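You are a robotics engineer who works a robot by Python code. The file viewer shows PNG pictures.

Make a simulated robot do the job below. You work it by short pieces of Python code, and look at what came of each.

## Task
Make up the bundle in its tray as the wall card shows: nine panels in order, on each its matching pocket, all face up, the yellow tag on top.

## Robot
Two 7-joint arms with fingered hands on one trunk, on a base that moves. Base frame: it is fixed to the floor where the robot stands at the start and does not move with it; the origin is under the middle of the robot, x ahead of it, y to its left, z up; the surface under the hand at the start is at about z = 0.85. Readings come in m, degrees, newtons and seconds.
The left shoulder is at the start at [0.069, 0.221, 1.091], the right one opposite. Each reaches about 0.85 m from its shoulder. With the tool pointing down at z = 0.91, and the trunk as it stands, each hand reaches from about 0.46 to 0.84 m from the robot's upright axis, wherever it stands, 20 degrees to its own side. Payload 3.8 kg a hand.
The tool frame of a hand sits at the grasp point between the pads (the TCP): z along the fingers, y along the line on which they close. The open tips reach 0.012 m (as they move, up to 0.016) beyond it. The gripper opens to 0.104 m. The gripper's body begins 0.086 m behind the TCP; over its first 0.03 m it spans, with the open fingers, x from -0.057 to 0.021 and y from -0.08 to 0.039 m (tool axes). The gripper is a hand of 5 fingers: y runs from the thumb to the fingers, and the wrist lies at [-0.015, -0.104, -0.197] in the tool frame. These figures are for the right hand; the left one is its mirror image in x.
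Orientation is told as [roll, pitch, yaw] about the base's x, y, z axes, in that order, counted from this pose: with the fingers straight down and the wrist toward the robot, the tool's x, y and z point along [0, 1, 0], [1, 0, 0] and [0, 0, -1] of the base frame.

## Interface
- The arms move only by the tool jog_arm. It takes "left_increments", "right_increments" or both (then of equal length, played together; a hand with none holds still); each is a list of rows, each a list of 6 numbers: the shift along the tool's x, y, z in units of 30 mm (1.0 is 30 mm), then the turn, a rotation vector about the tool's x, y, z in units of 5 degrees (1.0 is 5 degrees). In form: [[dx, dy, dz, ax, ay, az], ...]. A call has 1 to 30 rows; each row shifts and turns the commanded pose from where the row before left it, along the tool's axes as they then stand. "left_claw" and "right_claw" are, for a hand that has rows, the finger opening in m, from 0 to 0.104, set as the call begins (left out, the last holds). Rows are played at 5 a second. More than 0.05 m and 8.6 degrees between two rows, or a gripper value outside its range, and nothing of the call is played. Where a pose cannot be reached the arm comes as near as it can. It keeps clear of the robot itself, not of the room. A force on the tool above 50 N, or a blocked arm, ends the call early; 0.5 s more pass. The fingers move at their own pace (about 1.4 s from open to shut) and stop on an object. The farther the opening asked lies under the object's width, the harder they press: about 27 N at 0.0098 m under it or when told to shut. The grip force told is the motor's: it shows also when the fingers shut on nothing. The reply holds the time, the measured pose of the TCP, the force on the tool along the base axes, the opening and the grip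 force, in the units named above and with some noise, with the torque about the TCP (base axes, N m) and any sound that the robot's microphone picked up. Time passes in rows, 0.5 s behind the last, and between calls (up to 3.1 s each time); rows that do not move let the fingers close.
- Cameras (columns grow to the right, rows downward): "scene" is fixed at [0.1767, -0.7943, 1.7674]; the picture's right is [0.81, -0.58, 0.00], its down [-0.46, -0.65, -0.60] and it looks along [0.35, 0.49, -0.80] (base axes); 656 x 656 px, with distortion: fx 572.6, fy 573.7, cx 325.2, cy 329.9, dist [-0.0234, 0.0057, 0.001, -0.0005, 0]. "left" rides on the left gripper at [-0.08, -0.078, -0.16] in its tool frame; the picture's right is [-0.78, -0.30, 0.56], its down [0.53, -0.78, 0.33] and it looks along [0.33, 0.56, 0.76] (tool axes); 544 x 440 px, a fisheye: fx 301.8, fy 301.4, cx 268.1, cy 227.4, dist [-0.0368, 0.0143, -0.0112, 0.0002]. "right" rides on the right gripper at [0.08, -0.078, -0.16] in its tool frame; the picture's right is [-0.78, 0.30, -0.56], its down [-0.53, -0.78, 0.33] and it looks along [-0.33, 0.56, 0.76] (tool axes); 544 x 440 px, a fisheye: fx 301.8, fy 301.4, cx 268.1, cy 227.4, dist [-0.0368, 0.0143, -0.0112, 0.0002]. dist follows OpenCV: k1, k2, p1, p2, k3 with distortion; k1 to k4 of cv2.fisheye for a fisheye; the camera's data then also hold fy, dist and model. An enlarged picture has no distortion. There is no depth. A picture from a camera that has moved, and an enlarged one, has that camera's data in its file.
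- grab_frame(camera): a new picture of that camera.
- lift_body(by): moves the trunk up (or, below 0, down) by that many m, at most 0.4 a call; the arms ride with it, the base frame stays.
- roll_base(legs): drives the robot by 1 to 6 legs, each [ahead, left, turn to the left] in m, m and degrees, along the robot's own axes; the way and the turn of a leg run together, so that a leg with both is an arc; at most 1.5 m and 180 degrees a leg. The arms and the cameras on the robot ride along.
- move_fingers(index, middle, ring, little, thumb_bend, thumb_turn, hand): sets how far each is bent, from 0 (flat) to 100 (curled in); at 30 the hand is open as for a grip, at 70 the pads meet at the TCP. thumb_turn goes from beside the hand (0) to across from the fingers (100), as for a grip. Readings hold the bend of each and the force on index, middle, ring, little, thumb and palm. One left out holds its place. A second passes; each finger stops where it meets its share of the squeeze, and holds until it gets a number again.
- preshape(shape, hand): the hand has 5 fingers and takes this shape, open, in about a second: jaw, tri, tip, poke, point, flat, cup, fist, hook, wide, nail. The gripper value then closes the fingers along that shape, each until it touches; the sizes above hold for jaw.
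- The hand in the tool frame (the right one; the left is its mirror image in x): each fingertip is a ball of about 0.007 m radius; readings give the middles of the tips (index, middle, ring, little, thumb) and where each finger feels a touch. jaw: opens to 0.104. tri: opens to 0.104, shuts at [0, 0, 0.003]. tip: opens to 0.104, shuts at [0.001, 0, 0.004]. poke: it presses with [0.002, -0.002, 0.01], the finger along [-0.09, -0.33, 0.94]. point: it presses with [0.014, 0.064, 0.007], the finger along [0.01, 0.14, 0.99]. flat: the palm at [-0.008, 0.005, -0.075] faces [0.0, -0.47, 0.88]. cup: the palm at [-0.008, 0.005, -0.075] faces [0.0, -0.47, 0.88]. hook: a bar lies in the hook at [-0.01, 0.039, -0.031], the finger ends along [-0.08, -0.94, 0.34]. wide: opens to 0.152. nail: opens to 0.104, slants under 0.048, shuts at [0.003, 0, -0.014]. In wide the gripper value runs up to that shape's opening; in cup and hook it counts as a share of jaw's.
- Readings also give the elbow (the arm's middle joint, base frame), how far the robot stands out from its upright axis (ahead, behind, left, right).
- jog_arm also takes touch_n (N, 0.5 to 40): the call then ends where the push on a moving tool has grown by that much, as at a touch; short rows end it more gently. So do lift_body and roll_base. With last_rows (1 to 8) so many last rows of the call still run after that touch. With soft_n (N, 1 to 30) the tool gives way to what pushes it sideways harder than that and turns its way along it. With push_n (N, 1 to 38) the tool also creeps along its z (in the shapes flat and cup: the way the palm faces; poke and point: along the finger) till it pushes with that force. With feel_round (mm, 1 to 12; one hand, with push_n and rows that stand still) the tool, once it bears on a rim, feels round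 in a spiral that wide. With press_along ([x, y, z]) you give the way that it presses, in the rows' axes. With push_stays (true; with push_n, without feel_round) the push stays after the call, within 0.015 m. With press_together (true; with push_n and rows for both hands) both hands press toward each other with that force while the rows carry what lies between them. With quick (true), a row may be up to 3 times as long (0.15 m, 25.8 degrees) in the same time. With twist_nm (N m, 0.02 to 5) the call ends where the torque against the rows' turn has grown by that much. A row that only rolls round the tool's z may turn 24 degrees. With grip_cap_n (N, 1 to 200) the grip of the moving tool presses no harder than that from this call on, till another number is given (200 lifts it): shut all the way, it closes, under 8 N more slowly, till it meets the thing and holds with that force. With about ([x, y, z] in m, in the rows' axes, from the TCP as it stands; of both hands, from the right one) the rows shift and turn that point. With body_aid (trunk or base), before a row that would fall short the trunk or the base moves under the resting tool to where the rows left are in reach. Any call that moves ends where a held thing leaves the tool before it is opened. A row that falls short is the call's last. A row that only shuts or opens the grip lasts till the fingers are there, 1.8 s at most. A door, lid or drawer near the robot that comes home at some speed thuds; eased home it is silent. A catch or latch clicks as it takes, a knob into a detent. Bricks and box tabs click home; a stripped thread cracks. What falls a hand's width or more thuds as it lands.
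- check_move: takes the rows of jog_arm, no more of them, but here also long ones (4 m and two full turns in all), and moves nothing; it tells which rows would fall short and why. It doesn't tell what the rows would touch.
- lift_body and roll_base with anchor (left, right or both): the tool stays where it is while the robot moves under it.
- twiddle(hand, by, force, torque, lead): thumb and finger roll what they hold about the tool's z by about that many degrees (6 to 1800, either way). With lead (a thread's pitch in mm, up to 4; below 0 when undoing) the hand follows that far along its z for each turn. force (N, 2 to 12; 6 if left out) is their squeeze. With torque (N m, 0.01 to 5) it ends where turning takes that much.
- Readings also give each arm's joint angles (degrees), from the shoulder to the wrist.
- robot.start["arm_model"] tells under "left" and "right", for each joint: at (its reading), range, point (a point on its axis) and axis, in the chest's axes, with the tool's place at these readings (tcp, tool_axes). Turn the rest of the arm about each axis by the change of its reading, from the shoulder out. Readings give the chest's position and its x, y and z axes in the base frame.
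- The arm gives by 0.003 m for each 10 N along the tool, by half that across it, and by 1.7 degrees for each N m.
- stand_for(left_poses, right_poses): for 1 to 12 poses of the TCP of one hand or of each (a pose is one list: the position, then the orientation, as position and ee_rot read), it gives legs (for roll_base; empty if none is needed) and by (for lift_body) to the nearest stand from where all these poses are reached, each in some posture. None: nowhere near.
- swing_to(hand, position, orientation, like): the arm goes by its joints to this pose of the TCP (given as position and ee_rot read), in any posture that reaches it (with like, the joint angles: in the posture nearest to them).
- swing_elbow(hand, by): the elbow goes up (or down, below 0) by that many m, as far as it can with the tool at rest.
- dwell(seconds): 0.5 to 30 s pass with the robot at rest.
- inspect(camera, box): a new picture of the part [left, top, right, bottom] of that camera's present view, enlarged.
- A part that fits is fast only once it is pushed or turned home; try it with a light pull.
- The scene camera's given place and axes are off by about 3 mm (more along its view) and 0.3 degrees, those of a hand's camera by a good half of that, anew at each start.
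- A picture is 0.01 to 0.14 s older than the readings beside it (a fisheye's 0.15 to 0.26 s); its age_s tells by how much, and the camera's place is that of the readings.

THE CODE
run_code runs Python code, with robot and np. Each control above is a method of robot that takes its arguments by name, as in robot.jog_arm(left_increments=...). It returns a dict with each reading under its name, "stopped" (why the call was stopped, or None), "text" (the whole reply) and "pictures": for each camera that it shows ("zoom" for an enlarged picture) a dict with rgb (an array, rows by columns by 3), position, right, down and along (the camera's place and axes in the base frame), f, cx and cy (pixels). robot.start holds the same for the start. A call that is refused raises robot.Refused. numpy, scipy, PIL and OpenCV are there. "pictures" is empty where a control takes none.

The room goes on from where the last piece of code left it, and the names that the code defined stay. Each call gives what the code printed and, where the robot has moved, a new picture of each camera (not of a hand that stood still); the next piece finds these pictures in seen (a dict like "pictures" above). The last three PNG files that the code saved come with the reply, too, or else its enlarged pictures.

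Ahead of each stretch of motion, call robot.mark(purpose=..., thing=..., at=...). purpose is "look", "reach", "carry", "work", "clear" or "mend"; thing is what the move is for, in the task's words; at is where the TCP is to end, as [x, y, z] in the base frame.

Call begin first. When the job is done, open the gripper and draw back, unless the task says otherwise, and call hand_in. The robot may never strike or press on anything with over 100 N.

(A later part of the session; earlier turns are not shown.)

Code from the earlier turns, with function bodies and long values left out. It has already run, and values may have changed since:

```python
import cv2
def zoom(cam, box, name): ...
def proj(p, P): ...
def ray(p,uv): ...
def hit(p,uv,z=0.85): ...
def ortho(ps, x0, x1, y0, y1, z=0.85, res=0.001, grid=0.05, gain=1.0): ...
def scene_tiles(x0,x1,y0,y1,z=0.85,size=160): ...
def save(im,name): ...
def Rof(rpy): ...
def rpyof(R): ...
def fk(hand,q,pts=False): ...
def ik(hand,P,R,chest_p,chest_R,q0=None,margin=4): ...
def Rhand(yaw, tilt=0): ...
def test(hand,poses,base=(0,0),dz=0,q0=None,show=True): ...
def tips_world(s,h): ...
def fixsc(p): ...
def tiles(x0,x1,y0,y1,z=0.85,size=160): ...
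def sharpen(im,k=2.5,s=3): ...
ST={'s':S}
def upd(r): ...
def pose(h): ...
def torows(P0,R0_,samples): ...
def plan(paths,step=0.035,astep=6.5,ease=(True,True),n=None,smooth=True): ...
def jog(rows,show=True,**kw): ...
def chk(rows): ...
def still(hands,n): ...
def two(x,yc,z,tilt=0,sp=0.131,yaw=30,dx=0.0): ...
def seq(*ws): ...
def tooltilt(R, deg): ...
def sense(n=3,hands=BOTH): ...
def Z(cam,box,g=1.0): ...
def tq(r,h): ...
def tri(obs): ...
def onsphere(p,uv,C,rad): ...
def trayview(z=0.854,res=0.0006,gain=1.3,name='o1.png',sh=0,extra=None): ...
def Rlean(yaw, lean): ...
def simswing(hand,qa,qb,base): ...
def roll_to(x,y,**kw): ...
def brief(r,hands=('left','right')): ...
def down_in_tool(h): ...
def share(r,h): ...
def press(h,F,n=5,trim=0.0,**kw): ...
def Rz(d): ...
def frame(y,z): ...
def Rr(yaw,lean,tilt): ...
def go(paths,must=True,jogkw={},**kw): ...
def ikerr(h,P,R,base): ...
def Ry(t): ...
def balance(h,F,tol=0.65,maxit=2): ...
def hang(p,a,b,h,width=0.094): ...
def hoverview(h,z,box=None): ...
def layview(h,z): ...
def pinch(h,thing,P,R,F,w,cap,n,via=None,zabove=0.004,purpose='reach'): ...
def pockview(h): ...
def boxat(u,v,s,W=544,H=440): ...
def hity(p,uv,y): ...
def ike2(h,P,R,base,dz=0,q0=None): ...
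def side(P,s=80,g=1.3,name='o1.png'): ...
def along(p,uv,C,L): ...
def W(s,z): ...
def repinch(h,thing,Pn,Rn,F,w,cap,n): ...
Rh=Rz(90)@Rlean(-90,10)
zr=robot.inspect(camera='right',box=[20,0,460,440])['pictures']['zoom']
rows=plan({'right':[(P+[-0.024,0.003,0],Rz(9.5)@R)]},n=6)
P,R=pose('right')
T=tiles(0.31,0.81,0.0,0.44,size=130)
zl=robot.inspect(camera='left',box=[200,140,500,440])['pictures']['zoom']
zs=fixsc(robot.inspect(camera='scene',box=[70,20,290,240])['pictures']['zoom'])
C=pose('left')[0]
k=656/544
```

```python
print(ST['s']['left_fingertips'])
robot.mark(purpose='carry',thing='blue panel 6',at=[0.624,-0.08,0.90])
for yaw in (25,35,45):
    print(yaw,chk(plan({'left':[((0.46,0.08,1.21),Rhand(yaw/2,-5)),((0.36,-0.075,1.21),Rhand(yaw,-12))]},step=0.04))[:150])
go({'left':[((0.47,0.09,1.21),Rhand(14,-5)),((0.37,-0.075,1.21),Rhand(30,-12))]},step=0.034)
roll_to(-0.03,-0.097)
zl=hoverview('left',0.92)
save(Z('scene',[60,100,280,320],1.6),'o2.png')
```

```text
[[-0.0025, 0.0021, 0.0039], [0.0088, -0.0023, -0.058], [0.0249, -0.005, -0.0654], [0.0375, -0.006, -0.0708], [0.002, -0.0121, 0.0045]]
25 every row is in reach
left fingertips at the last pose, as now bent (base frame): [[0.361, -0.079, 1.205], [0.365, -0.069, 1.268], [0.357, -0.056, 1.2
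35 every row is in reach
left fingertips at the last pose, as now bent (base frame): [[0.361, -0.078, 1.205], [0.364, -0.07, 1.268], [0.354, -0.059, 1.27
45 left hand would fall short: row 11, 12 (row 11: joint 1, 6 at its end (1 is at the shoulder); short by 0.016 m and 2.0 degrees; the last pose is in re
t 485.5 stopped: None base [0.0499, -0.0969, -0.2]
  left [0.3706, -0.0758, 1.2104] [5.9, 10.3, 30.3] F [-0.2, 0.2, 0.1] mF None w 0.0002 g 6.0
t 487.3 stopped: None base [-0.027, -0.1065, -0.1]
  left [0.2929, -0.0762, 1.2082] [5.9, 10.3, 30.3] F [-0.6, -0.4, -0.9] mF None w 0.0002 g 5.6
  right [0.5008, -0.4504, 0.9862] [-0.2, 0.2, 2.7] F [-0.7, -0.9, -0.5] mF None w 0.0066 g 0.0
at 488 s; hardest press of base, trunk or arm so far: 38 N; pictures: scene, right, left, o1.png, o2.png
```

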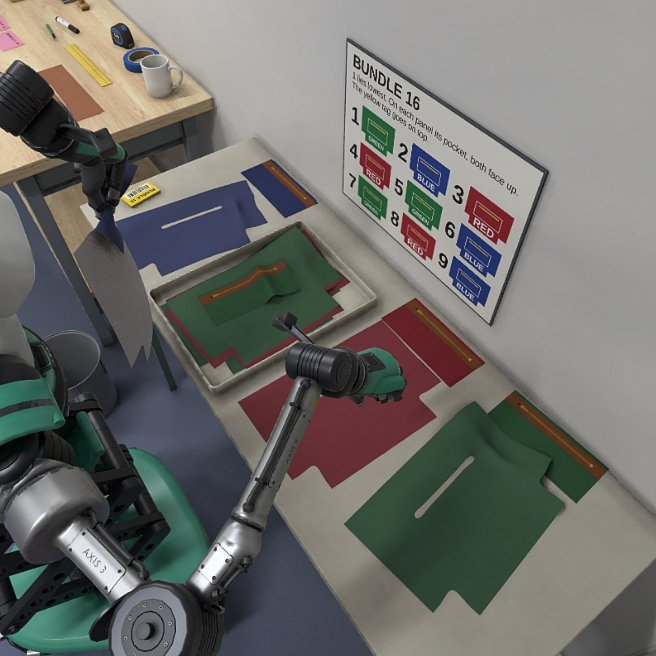

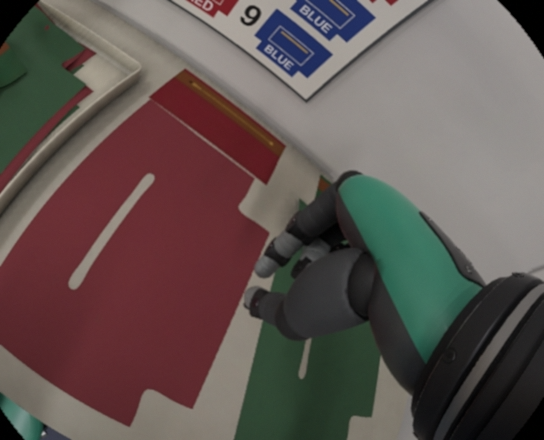

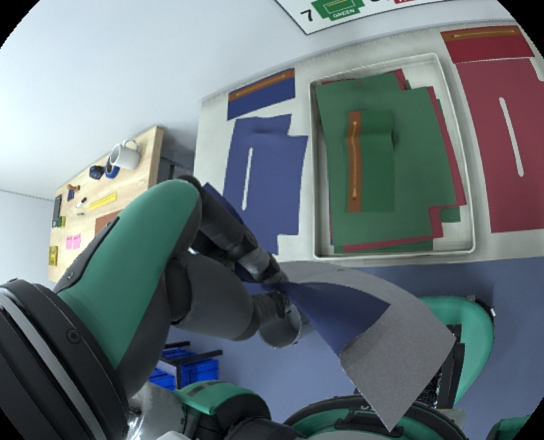

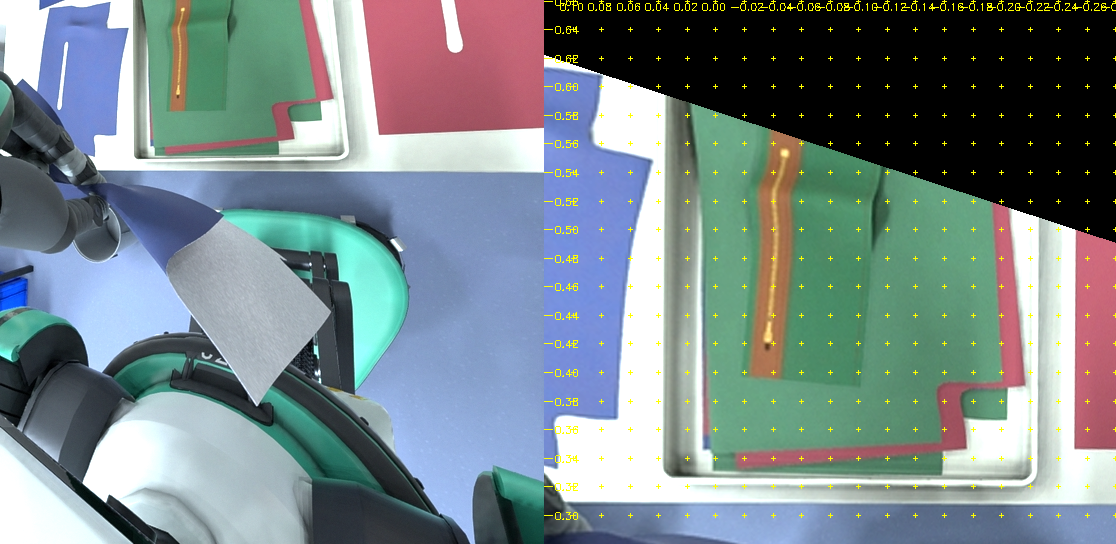

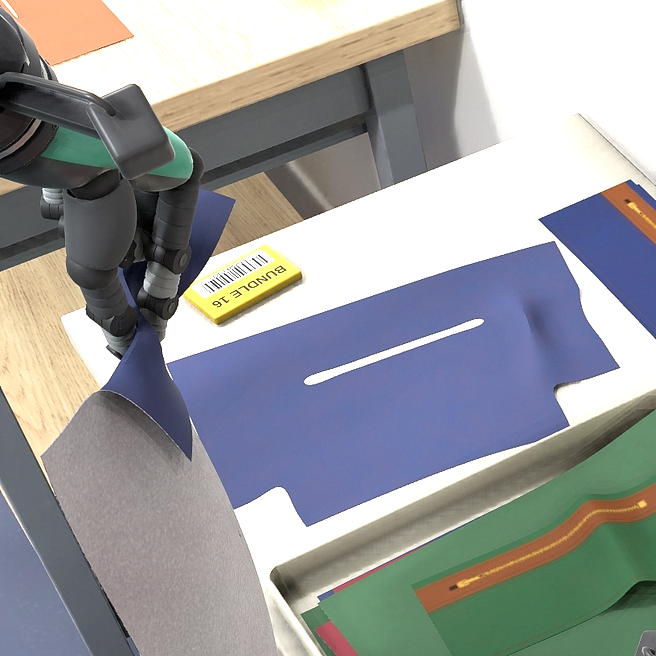

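```python
y0=-0.08
def drape(h,yaw,y0,x0=0.262):
    return [((x0,y0,1.195),Rhand(yaw,-18)),((x0+0.003,y0,1.105),Rhand(yaw,-20)),((0.33,y0,1.09),Rhand(yaw,-12)),((0.42,y0,1.098),Rhand(yaw,-3))]
for yaw in (30,26,22):
    t=chk(plan({'left':drape('left',yaw,y0)},step=0.026)); print(yaw,t[:200])
    if t.startswith('every'): break
go({'left':drape('left',yaw,y0)},step=0.026)
layview('left',0.87)
save(Z('scene',[110,170,330,390],1.6),'o2.png')
```

```text
30 every row is in reach
left fingertips at the last pose, as now bent (base frame): [[0.422, -0.081, 1.096], [0.415, -0.073, 1.159], [0.405, -0.061, 1.166], [0.398, -0.051, 1.173], [0.407, -0.084, 1.097
t 493.1 stopped: None base [-0.027, -0.1065, -0.1]
  left [0.4192, -0.0792, 1.1017] [1.5, 2.5, 30.2] F [0.1, -0.5, -1.2] mF None w 0.0002 g 6.4
at 493 s; hardest press of base, trunk or arm so far: 38 N; pictures: scene, left, o1.png, o2.png
```

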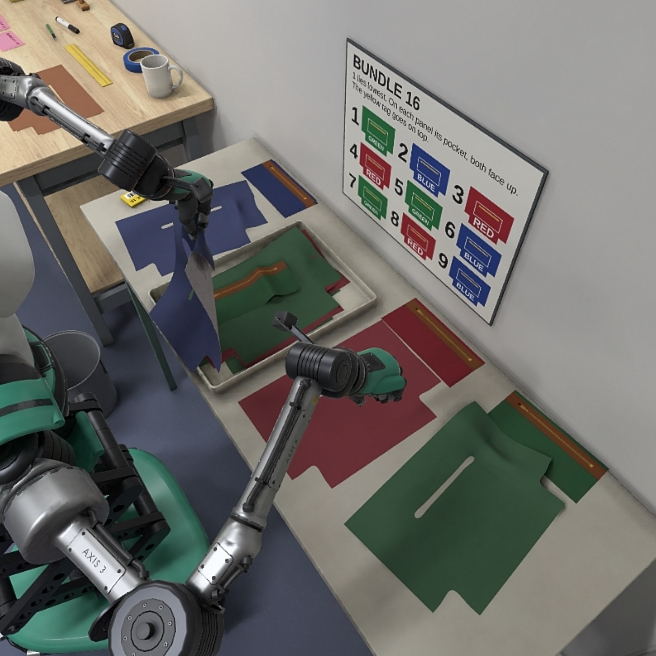

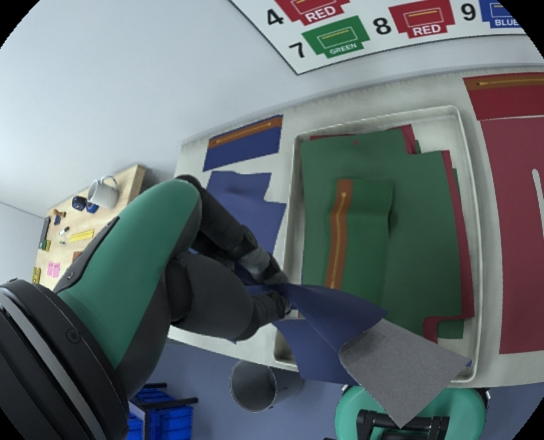

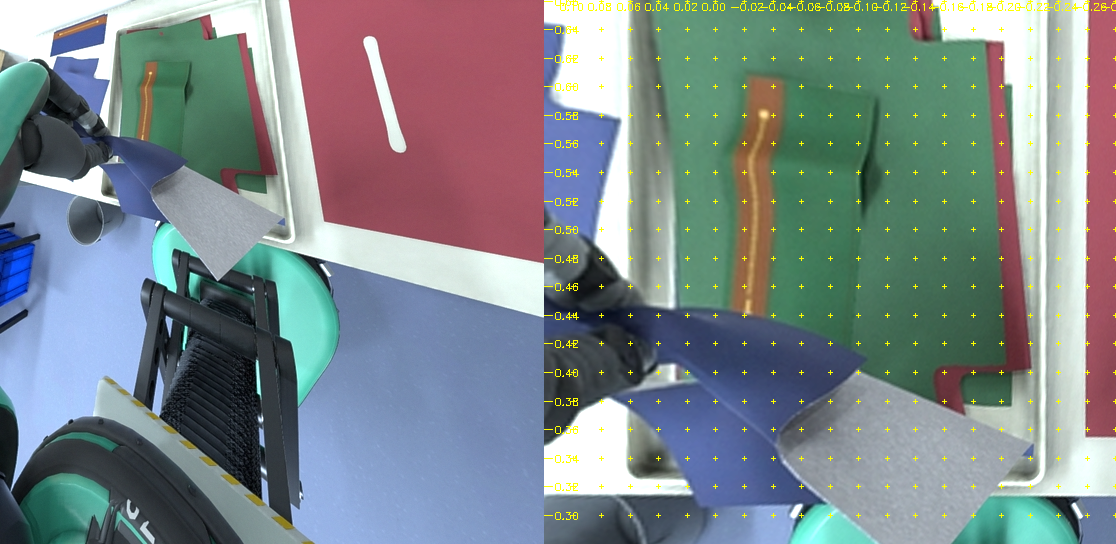

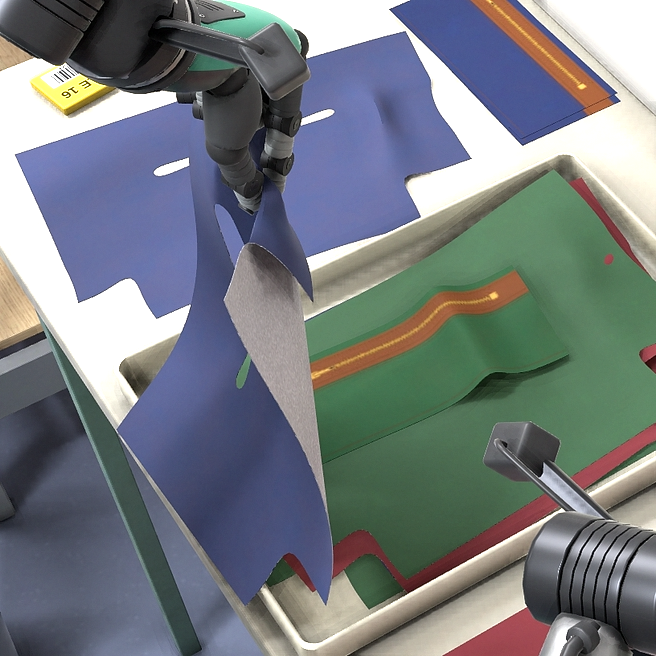

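```python
go({'left':[((0.47,-0.064,1.082),Rhand(30,0)),((0.51,-0.06,1.055),Rhand(30,0)),((0.555,-0.064,1.012),Rhand(30,0))]},step=0.024)
layview('left',0.864)
save(Z('scene',[130,170,350,390],1.6),'o2.png')
```

```text
t 495.7 stopped: None base [-0.027, -0.1065, -0.1]
  left [0.5536, -0.0664, 1.0116] [0.2, 0.2, 29.8] F [0.2, 0.0, 0.4] mF None w 0.0002 g 6.3
at 496 s; hardest press of base, trunk or arm so far: 38 N; pictures: scene, left, o1.png, o2.png
```

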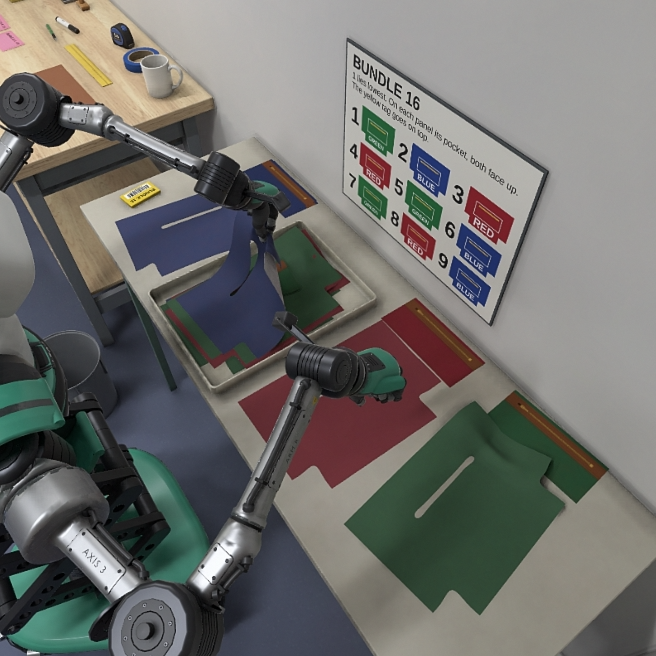

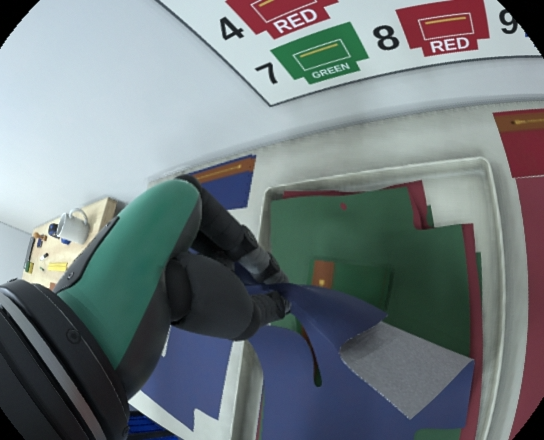

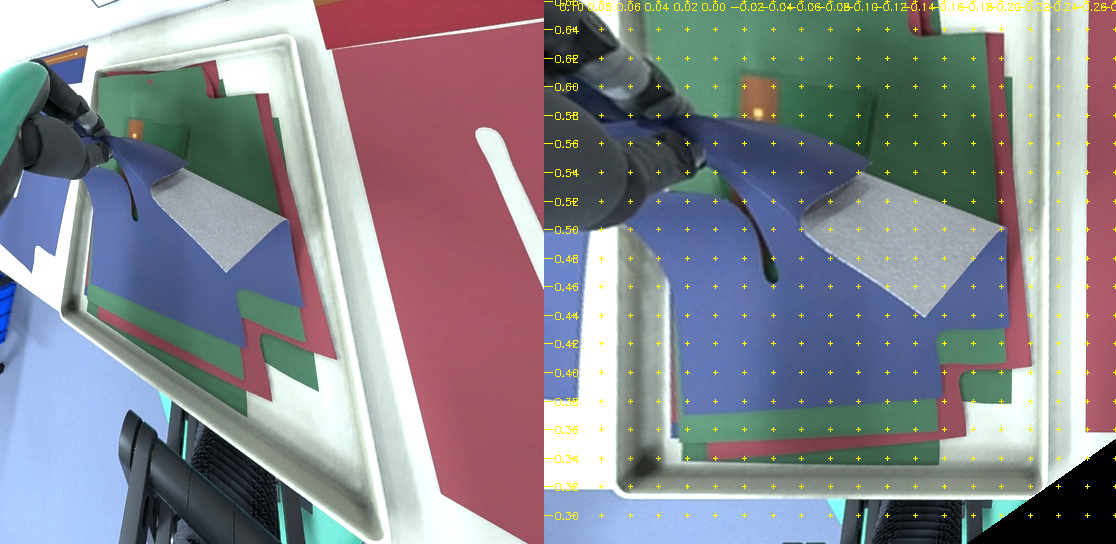

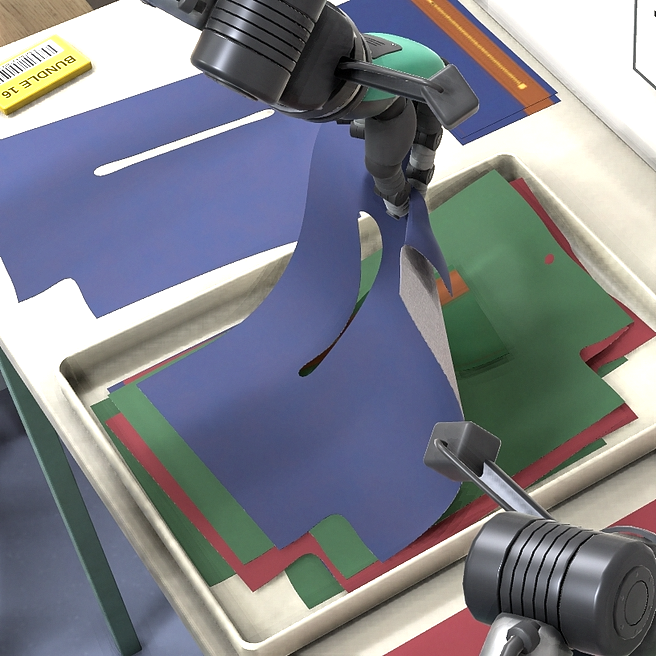

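```python
robot.mark(purpose='mend',thing='blue panel 6',at=[0.53,-0.066,1.01])
y0=-0.066
up=[((0.515,y0,1.075),Rhand(30,0)),((0.45,y0,1.145),Rhand(30,-4)),((0.36,y0,1.19),Rhand(30,-11)),((0.268,y0,1.185),Rhand(30,-18))]
dn=[((0.266,y0,1.105),Rhand(30,-20)),((0.32,y0,1.088),Rhand(31,-14)),((0.40,y0,1.09),Rhand(32,-8)),((0.448,y0,1.078),Rhand(33,-8)),((0.487,y0,1.053),Rhand(33,-10)),((0.529,y0,1.01),Rhand(33,-14))]
print(chk(plan({'left':up+dn},step=0.04))[:200])
go({'left':up},step=0.036); go({'left':dn},step=0.027)
layview('left',0.864)
save(Z('scene',[130,170,350,390],1.6),'o2.png')
```

```text
every row is in reach
left fingertips at the last pose, as now bent (base frame): [[0.532, -0.066, 1.004], [0.537, -0.058, 1.067], [0.528, -0.046, 1.076], [0.522, -0.037, 1.084], [0.518, -0.069, 1.008
t 498.7 stopped: None base [-0.027, -0.1065, -0.1]
  left [0.2674, -0.064, 1.1812] [9.0, 15.1, 31.3] F [-0.9, 0.2, -0.8] mF None w 0.0002 g 5.8
t 502.5 stopped: None base [-0.027, -0.1065, -0.1]
  left [0.528, -0.0683, 1.0103] [7.9, 11.8, 33.8] F [0.0, 0.2, -0.1] mF None w 0.0002 g 6.2
at 503 s; hardest press of base, trunk or arm so far: 38 N; pictures: scene, left, o1.png, o2.png
```

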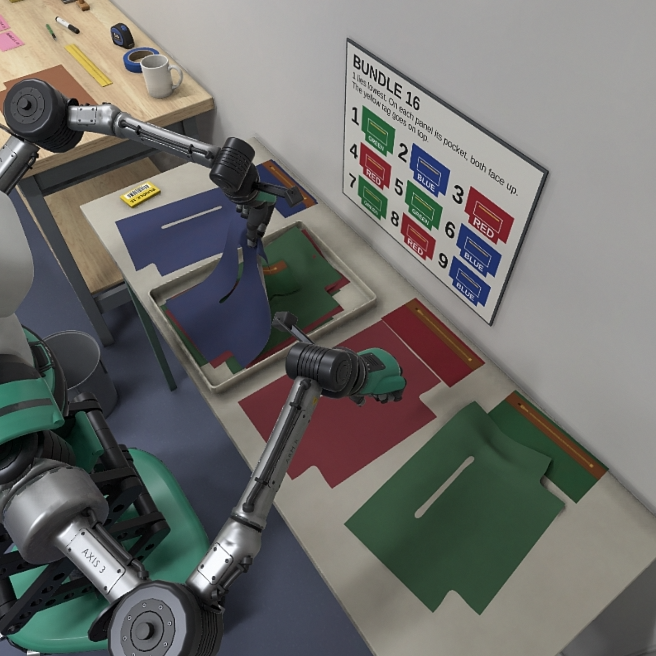

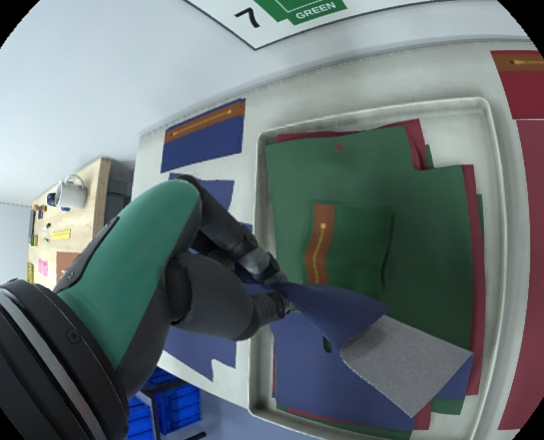

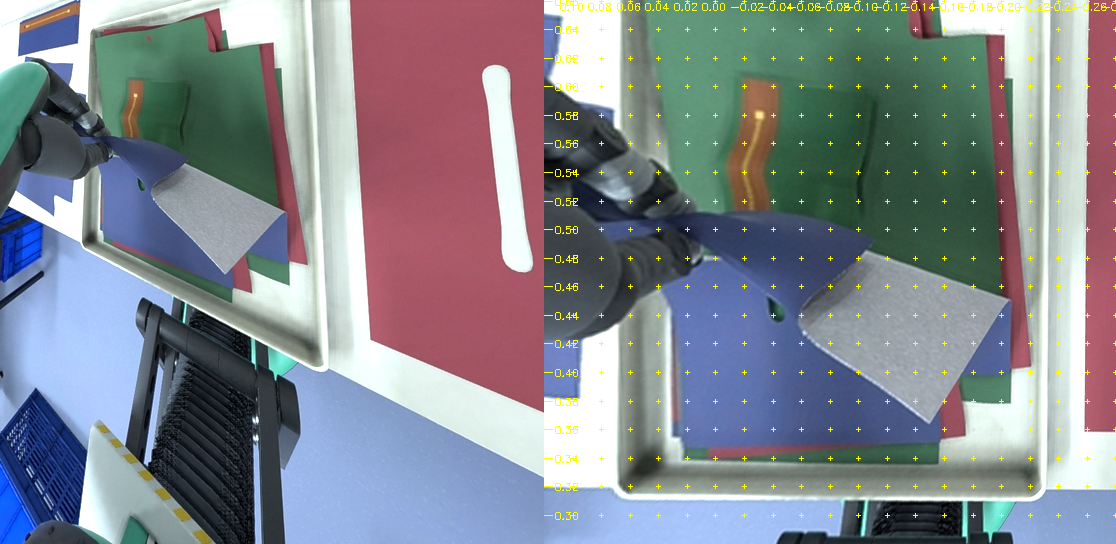

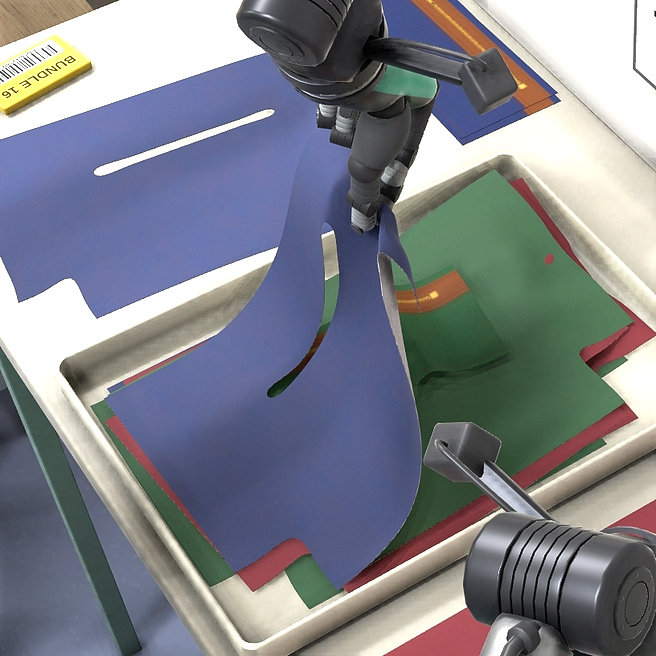

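```python
robot.mark(purpose='carry',thing='blue panel 6',at=[0.61,-0.078,0.90])
for tl in (-24,-20,-15,-10):
    wp=[((0.565,-0.072,0.972),Rhand(33,(tl-14)/2)),((0.598,-0.077,0.928),Rhand(33,tl))]
    t=chk(plan({'left':wp},step=0.022)); print(tl,t[:150])
    if t.startswith('every'): break
go({'left':wp},step=0.022)
save(Z('left',[200,100,544,440],1.5),'o1.png')
save(Z('scene',[200,170,360,330],1.6),'o2.png')
```

```text
-24 every row is in reach
left fingertips at the last pose, as now bent (base frame): [[0.6, -0.078, 0.923], [0.617, -0.069, 0.984], [0.609, -0.058, 0.995
t 504.9 stopped: None base [-0.027, -0.1065, -0.1]
  left [0.5998, -0.0769, 0.928] [13.4, 20.1, 35.6] F [-0.4, -0.1, -0.5] mF None w 0.0002 g 6.2
at 505 s; hardest press of base, trunk or arm so far: 38 N; pictures: scene, left, o1.png, o2.png
```

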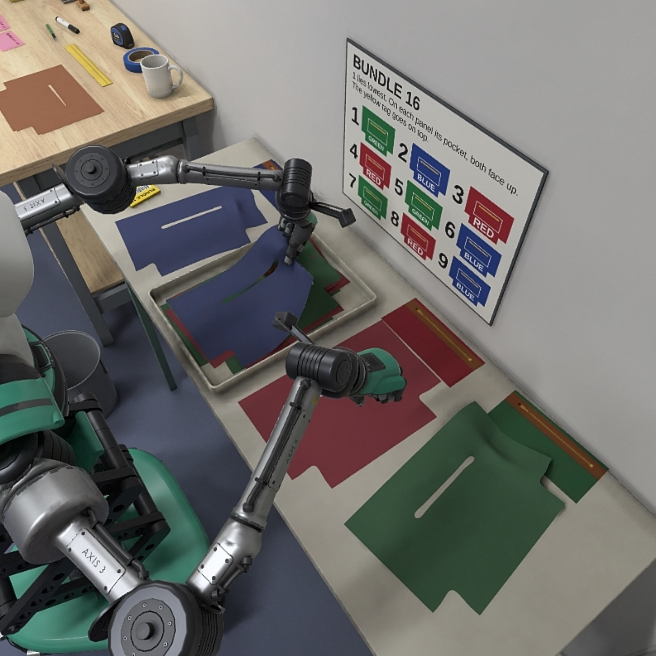

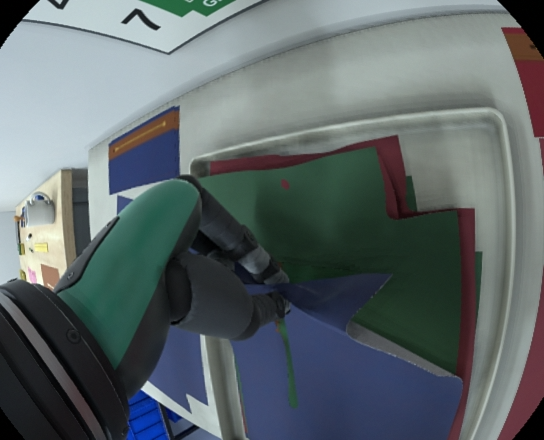

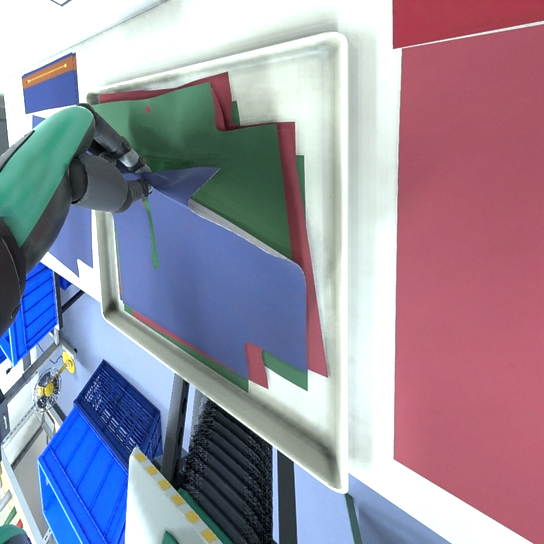

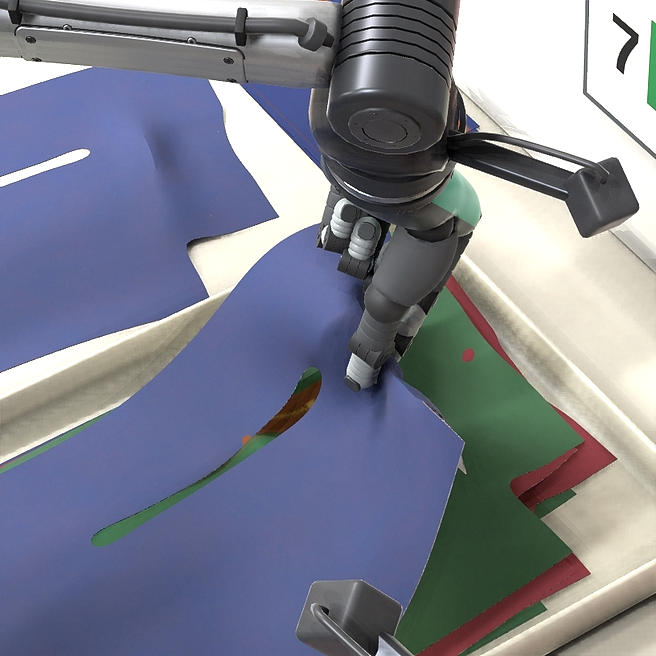

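```python
go({'left':[((0.595,-0.077,0.935),Rhand(30,-4))]},step=0.01,astep=5)
save(Z('left',[220,180,480,440],1.5),'o1.png')
save(Z('scene',[220,190,360,330],1.6),'o2.png')
```

```text
t 506.9 stopped: None base [-0.027, -0.1065, -0.1]
  left [0.595, -0.0766, 0.9343] [2.1, 3.8, 29.7] F [-0.9, -0.3, -0.1] mF None w 0.0002 g 6.4
at 507 s; hardest press of base, trunk or arm so far: 38 N; pictures: scene, left, o1.png, o2.png
```

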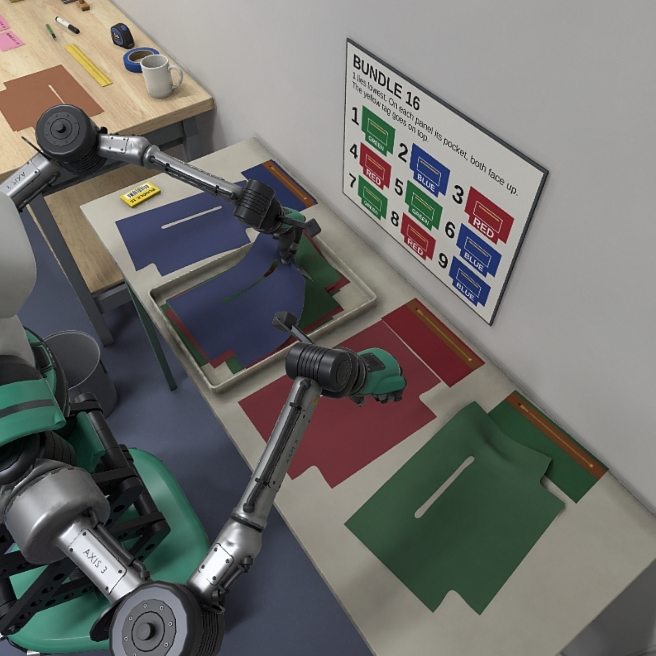

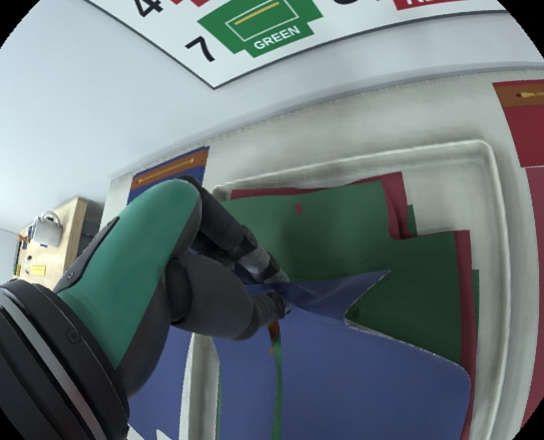

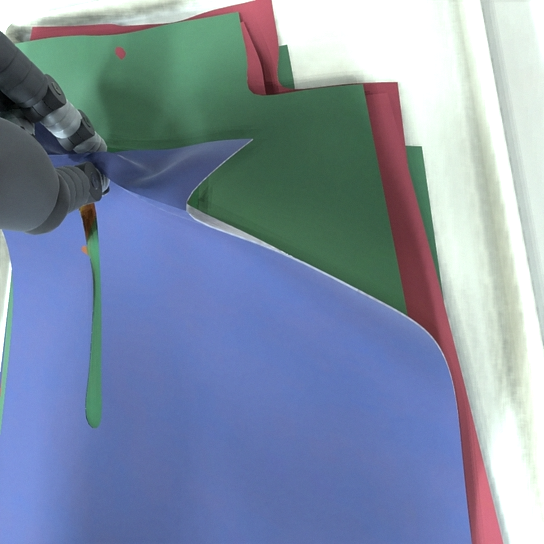

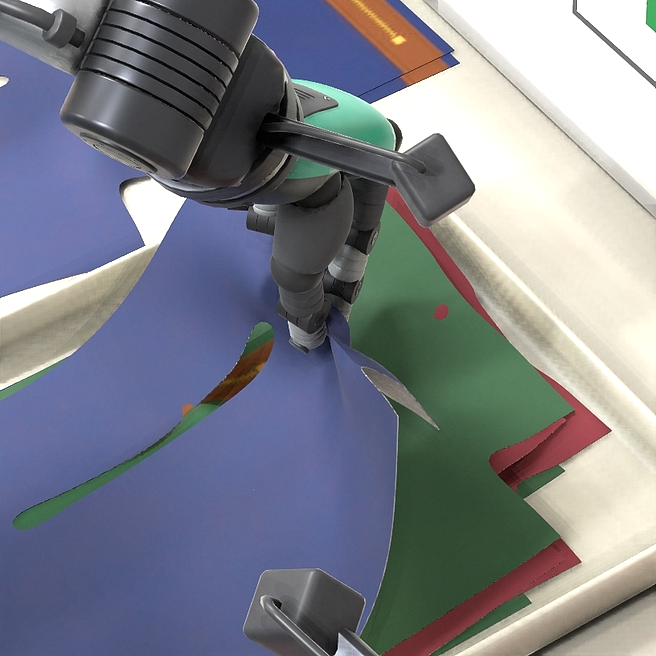

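```python
robot.mark(purpose='clear',thing='blue panel 6',at=[0.62,0.06,0.98])
P,R=pose('left')
rows=plan({'left':[(P+[0.008,0,0.002],Rhand(24,-2)),(P+[0.018,0,0.012],Rhand(20,0))]},n=4)
jog(rows,left_claw=0.052)
go({'left':[((0.615,-0.06,0.975),Rhand(8,0)),((0.62,0.07,0.985),Rlean(-35,10))]},step=0.04,astep=7.5)
trayview(z=0.87,gain=1.5,name='o1.png')
save(Z('scene',[200,190,380,370],1.6),'o2.png')
```

```text
t 508.2 stopped: None base [-0.027, -0.1065, -0.1]
  left [0.6129, -0.0756, 0.9472] [0.1, 0.0, 20.1] F [0.3, 0.2, 0.2] mF None w 0.0513 g 0.1
t 510.8 stopped: None base [-0.027, -0.1065, -0.1]
  left [0.6192, 0.0692, 0.9841] [10.2, -0.4, -35.0] F [0.4, 0.0, -0.4] mF None w 0.0518 g 0.1
at 511 s; hardest press of base, trunk or arm so far: 38 N; pictures: scene, left, o1.png, o2.png
```

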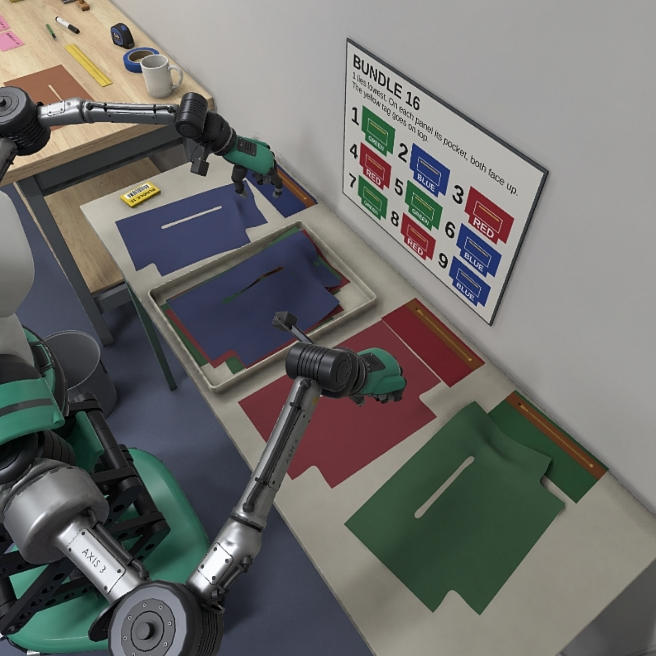

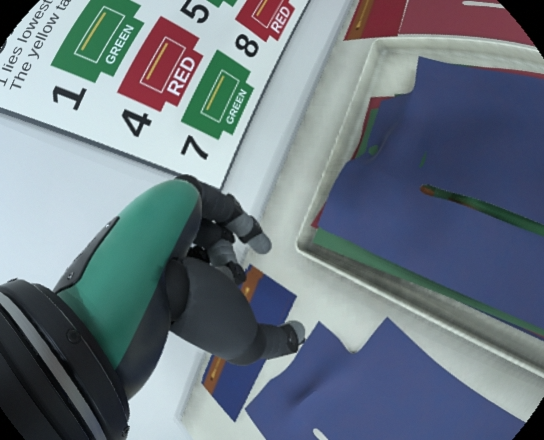

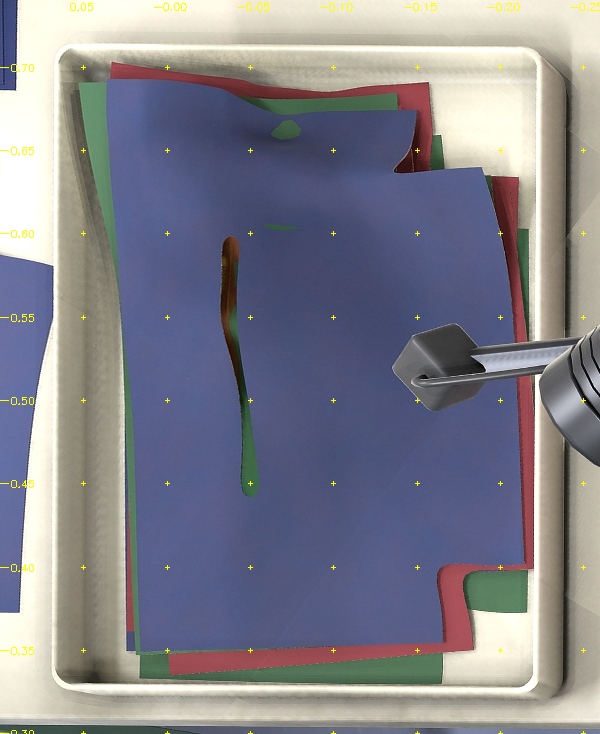

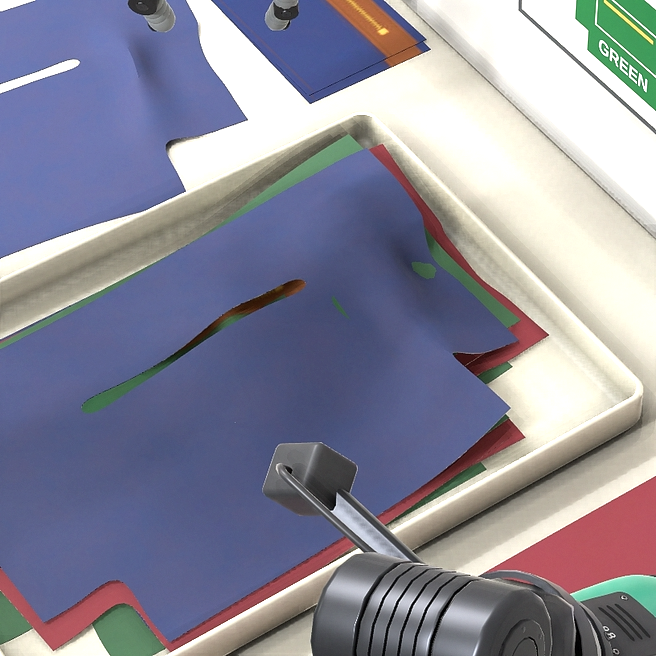

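```python
Pp=np.array([0.746,0.163,0.862]); Rp=tooltilt(Rlean(-89.5,25),-0.3)
robot.mark(purpose='reach',thing='blue pocket 6',at=[float(v) for v in Pp])
roll_to(0.05,-0.097)
pinch('left','blue pocket 6',Pp,Rp,2.7,0.052,6,12,via=[((0.725,0.14,0.945),Rlean(-78,22))])
save(sharpen(Z('left',[170,150,420,400],1.6),1),'o1.png')
save(sharpen(Z('scene',[225,130,335,240],1.7),1),'o2.png')
```

```text
t 512.5 stopped: None base [0.0474, -0.0899, -0.2]
  left [0.6964, 0.0791, 0.9834] [10.0, -0.2, -35.1] F [-0.5, 0.1, 0.0] mF None w 0.0518 g 0.1
  right [0.576, -0.4398, 0.9854] [-0.2, 0.2, 2.7] F [-0.4, 0.2, 0.7] mF None w 0.0066 g 0.0
t 515.2 stopped: None base [0.0471, -0.09, -0.2]
  left [0.7454, 0.1625, 0.8659] [24.9, -0.2, -89.3] F [-0.3, -0.2, -0.1] mF None w 0.0518 g 0.0
t 516.8 stopped: None base [0.0471, -0.09, -0.2]
  left [0.7444, 0.1627, 0.8628] [24.9, -0.1, -89.2] F [0.5, 0.6, 2.7] mF [-0.07, -0.19, 1.08] w 0.0516 g 0.1
   {'left_touch': [None, None, None, None, [-0.0027, -0.0377, 0.0121]]}
     left Fz 2.7 tau -0.020 index-thumb -0.5 N  tilt -0.10  tips [0.0003, 0.033, 0.0038] [0.0012, -0.0347, 0.0026]
t 519.8 stopped: None base [0.0471, -0.09, -0.2]
  left [0.7444, 0.1631, 0.8632] [24.9, -0.1, -89.3] F [-0.6, -0.1, 2.6] mF [-0.13, 0.05, 2.98] w 0.0001 g 5.7
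   {'left_touch': [None, None, None, None, [-0.0027, -0.0145, 0.0128]]}
     left Fz 2.6 tau -0.030 index-thumb -3.1 N  tilt -0.10  tips [-0.0019, 0.0034, 0.0033] [0.0013, -0.0103, 0.0036]
at 520 s; hardest press of base, trunk or arm so far: 38 N; pictures: scene, right, left, o1.png, o2.png
```

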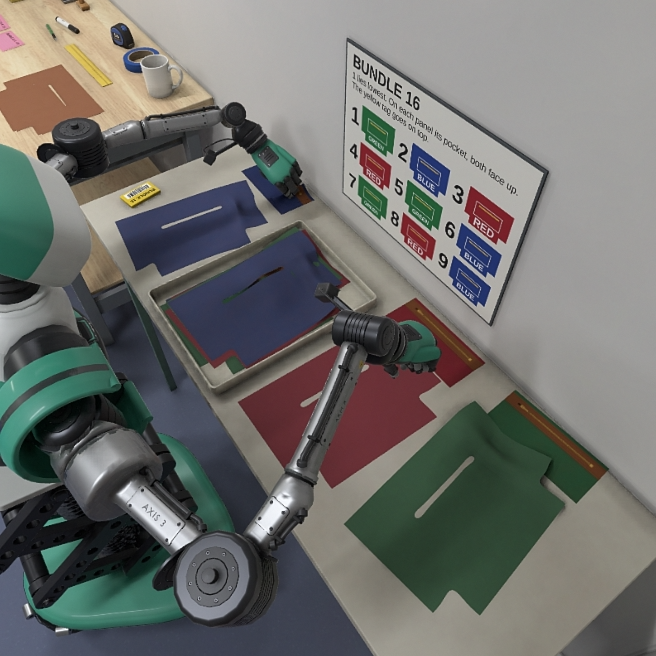

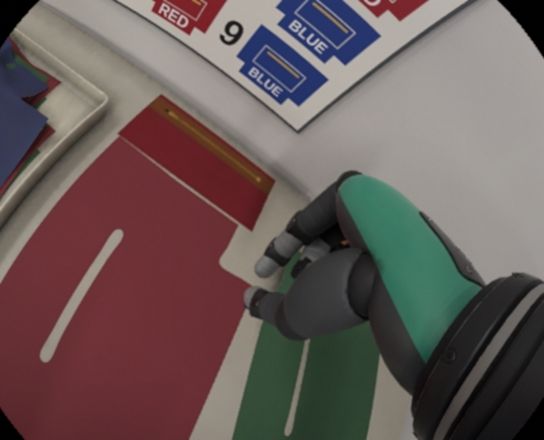

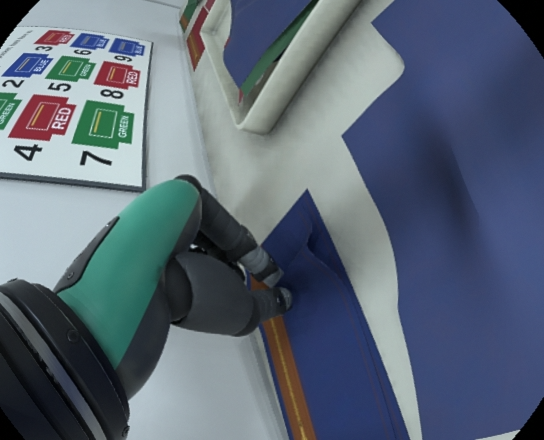

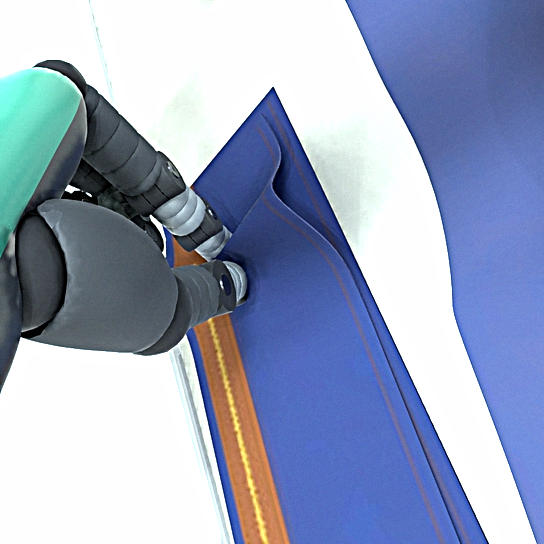

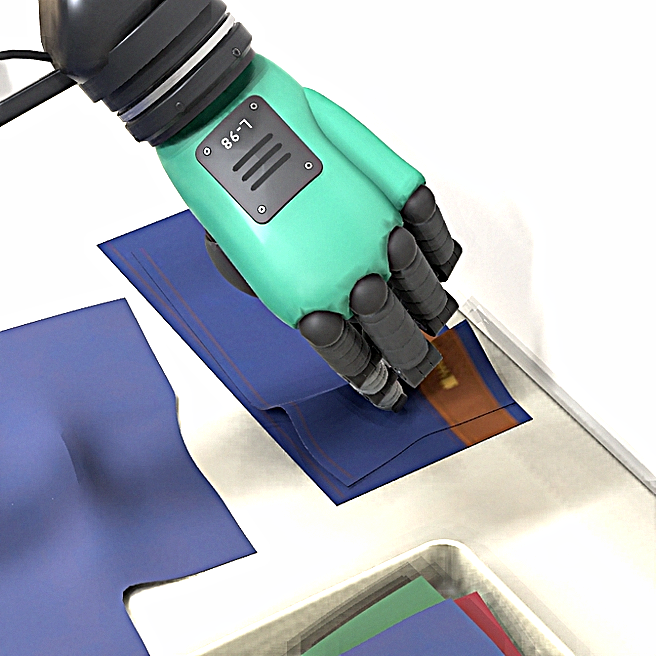

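```python
robot.mark(purpose='carry',thing='blue pocket 6',at=[0.565,-0.072,0.90])
P,R=pose('left')
go({'left':[(P+[-0.002,0.004,0.025],Rp),(P+[-0.006,0.02,0.07],Rp),(P+[-0.015,0.06,0.135],Rp)]},step=0.022)
a=Z('left',[170,140,470,440],1.6)
save(a,'o2.png')
print(ST['s']['left_gripper_width'])
```

```text
t 522.0 stopped: None base [0.0471, -0.09, -0.2]
  left [0.7281, 0.2223, 0.9971] [25.3, -0.5, -89.8] F [0.9, 0.5, -0.3] mF None w 0.0001 g 3.0
0.0001
at 522 s; hardest press of base, trunk or arm so far: 38 N; pictures: scene, left, o2.png
```

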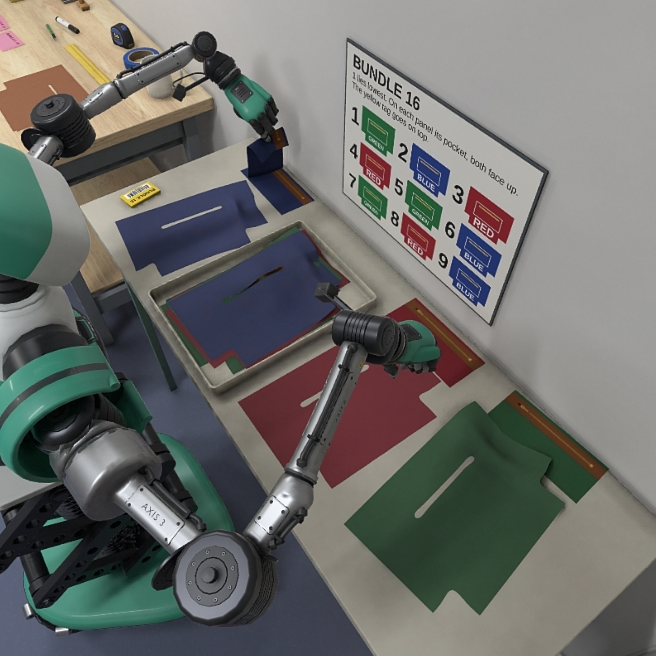

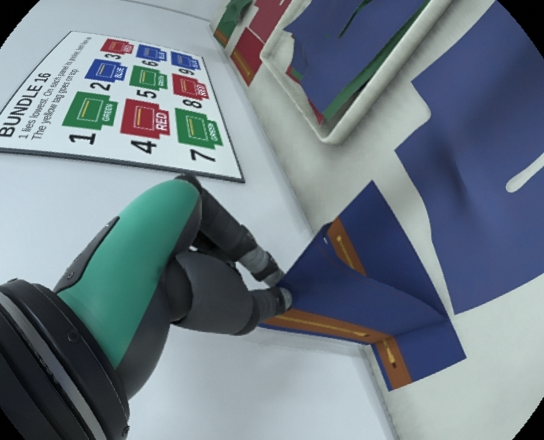

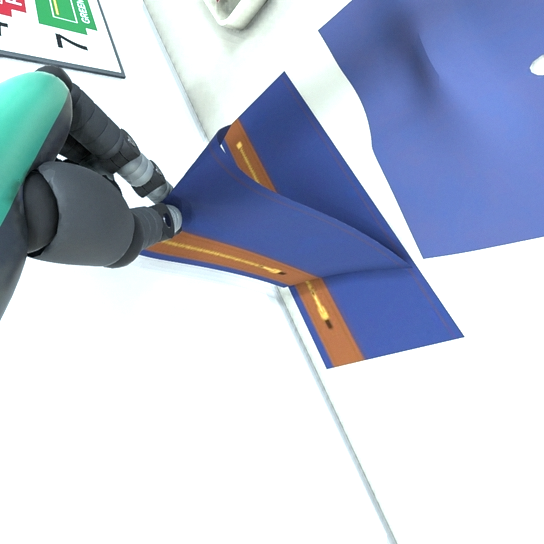

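```python
Rq=Rz(86)@Rlean(-90,12)
wp=[((0.70,0.225,1.045),Rp),((0.62,0.16,1.075),Rz(30)@Rlean(-90,20)),((0.51,0.02,1.07),Rz(68)@Rlean(-90,14)),((0.44,-0.07,1.035),Ry(6)@Rq)]
go({'left':wp},step=0.036,astep=7)
zr,zs=pockview('left')
print(ST['s']['left_gripper_width'],ST['s']['left_grasp_force'])
```

```text
t 525.9 stopped: None base [0.0471, -0.09, -0.2]
  left [0.4422, -0.0684, 1.0335] [12.8, -5.8, -4.0] F [-0.6, -0.3, -0.2] mF None w 0.0001 g 2.6
0.0001 2.6
at 526 s; hardest press of base, trunk or arm so far: 38 N; pictures: scene, left, o1.png
```

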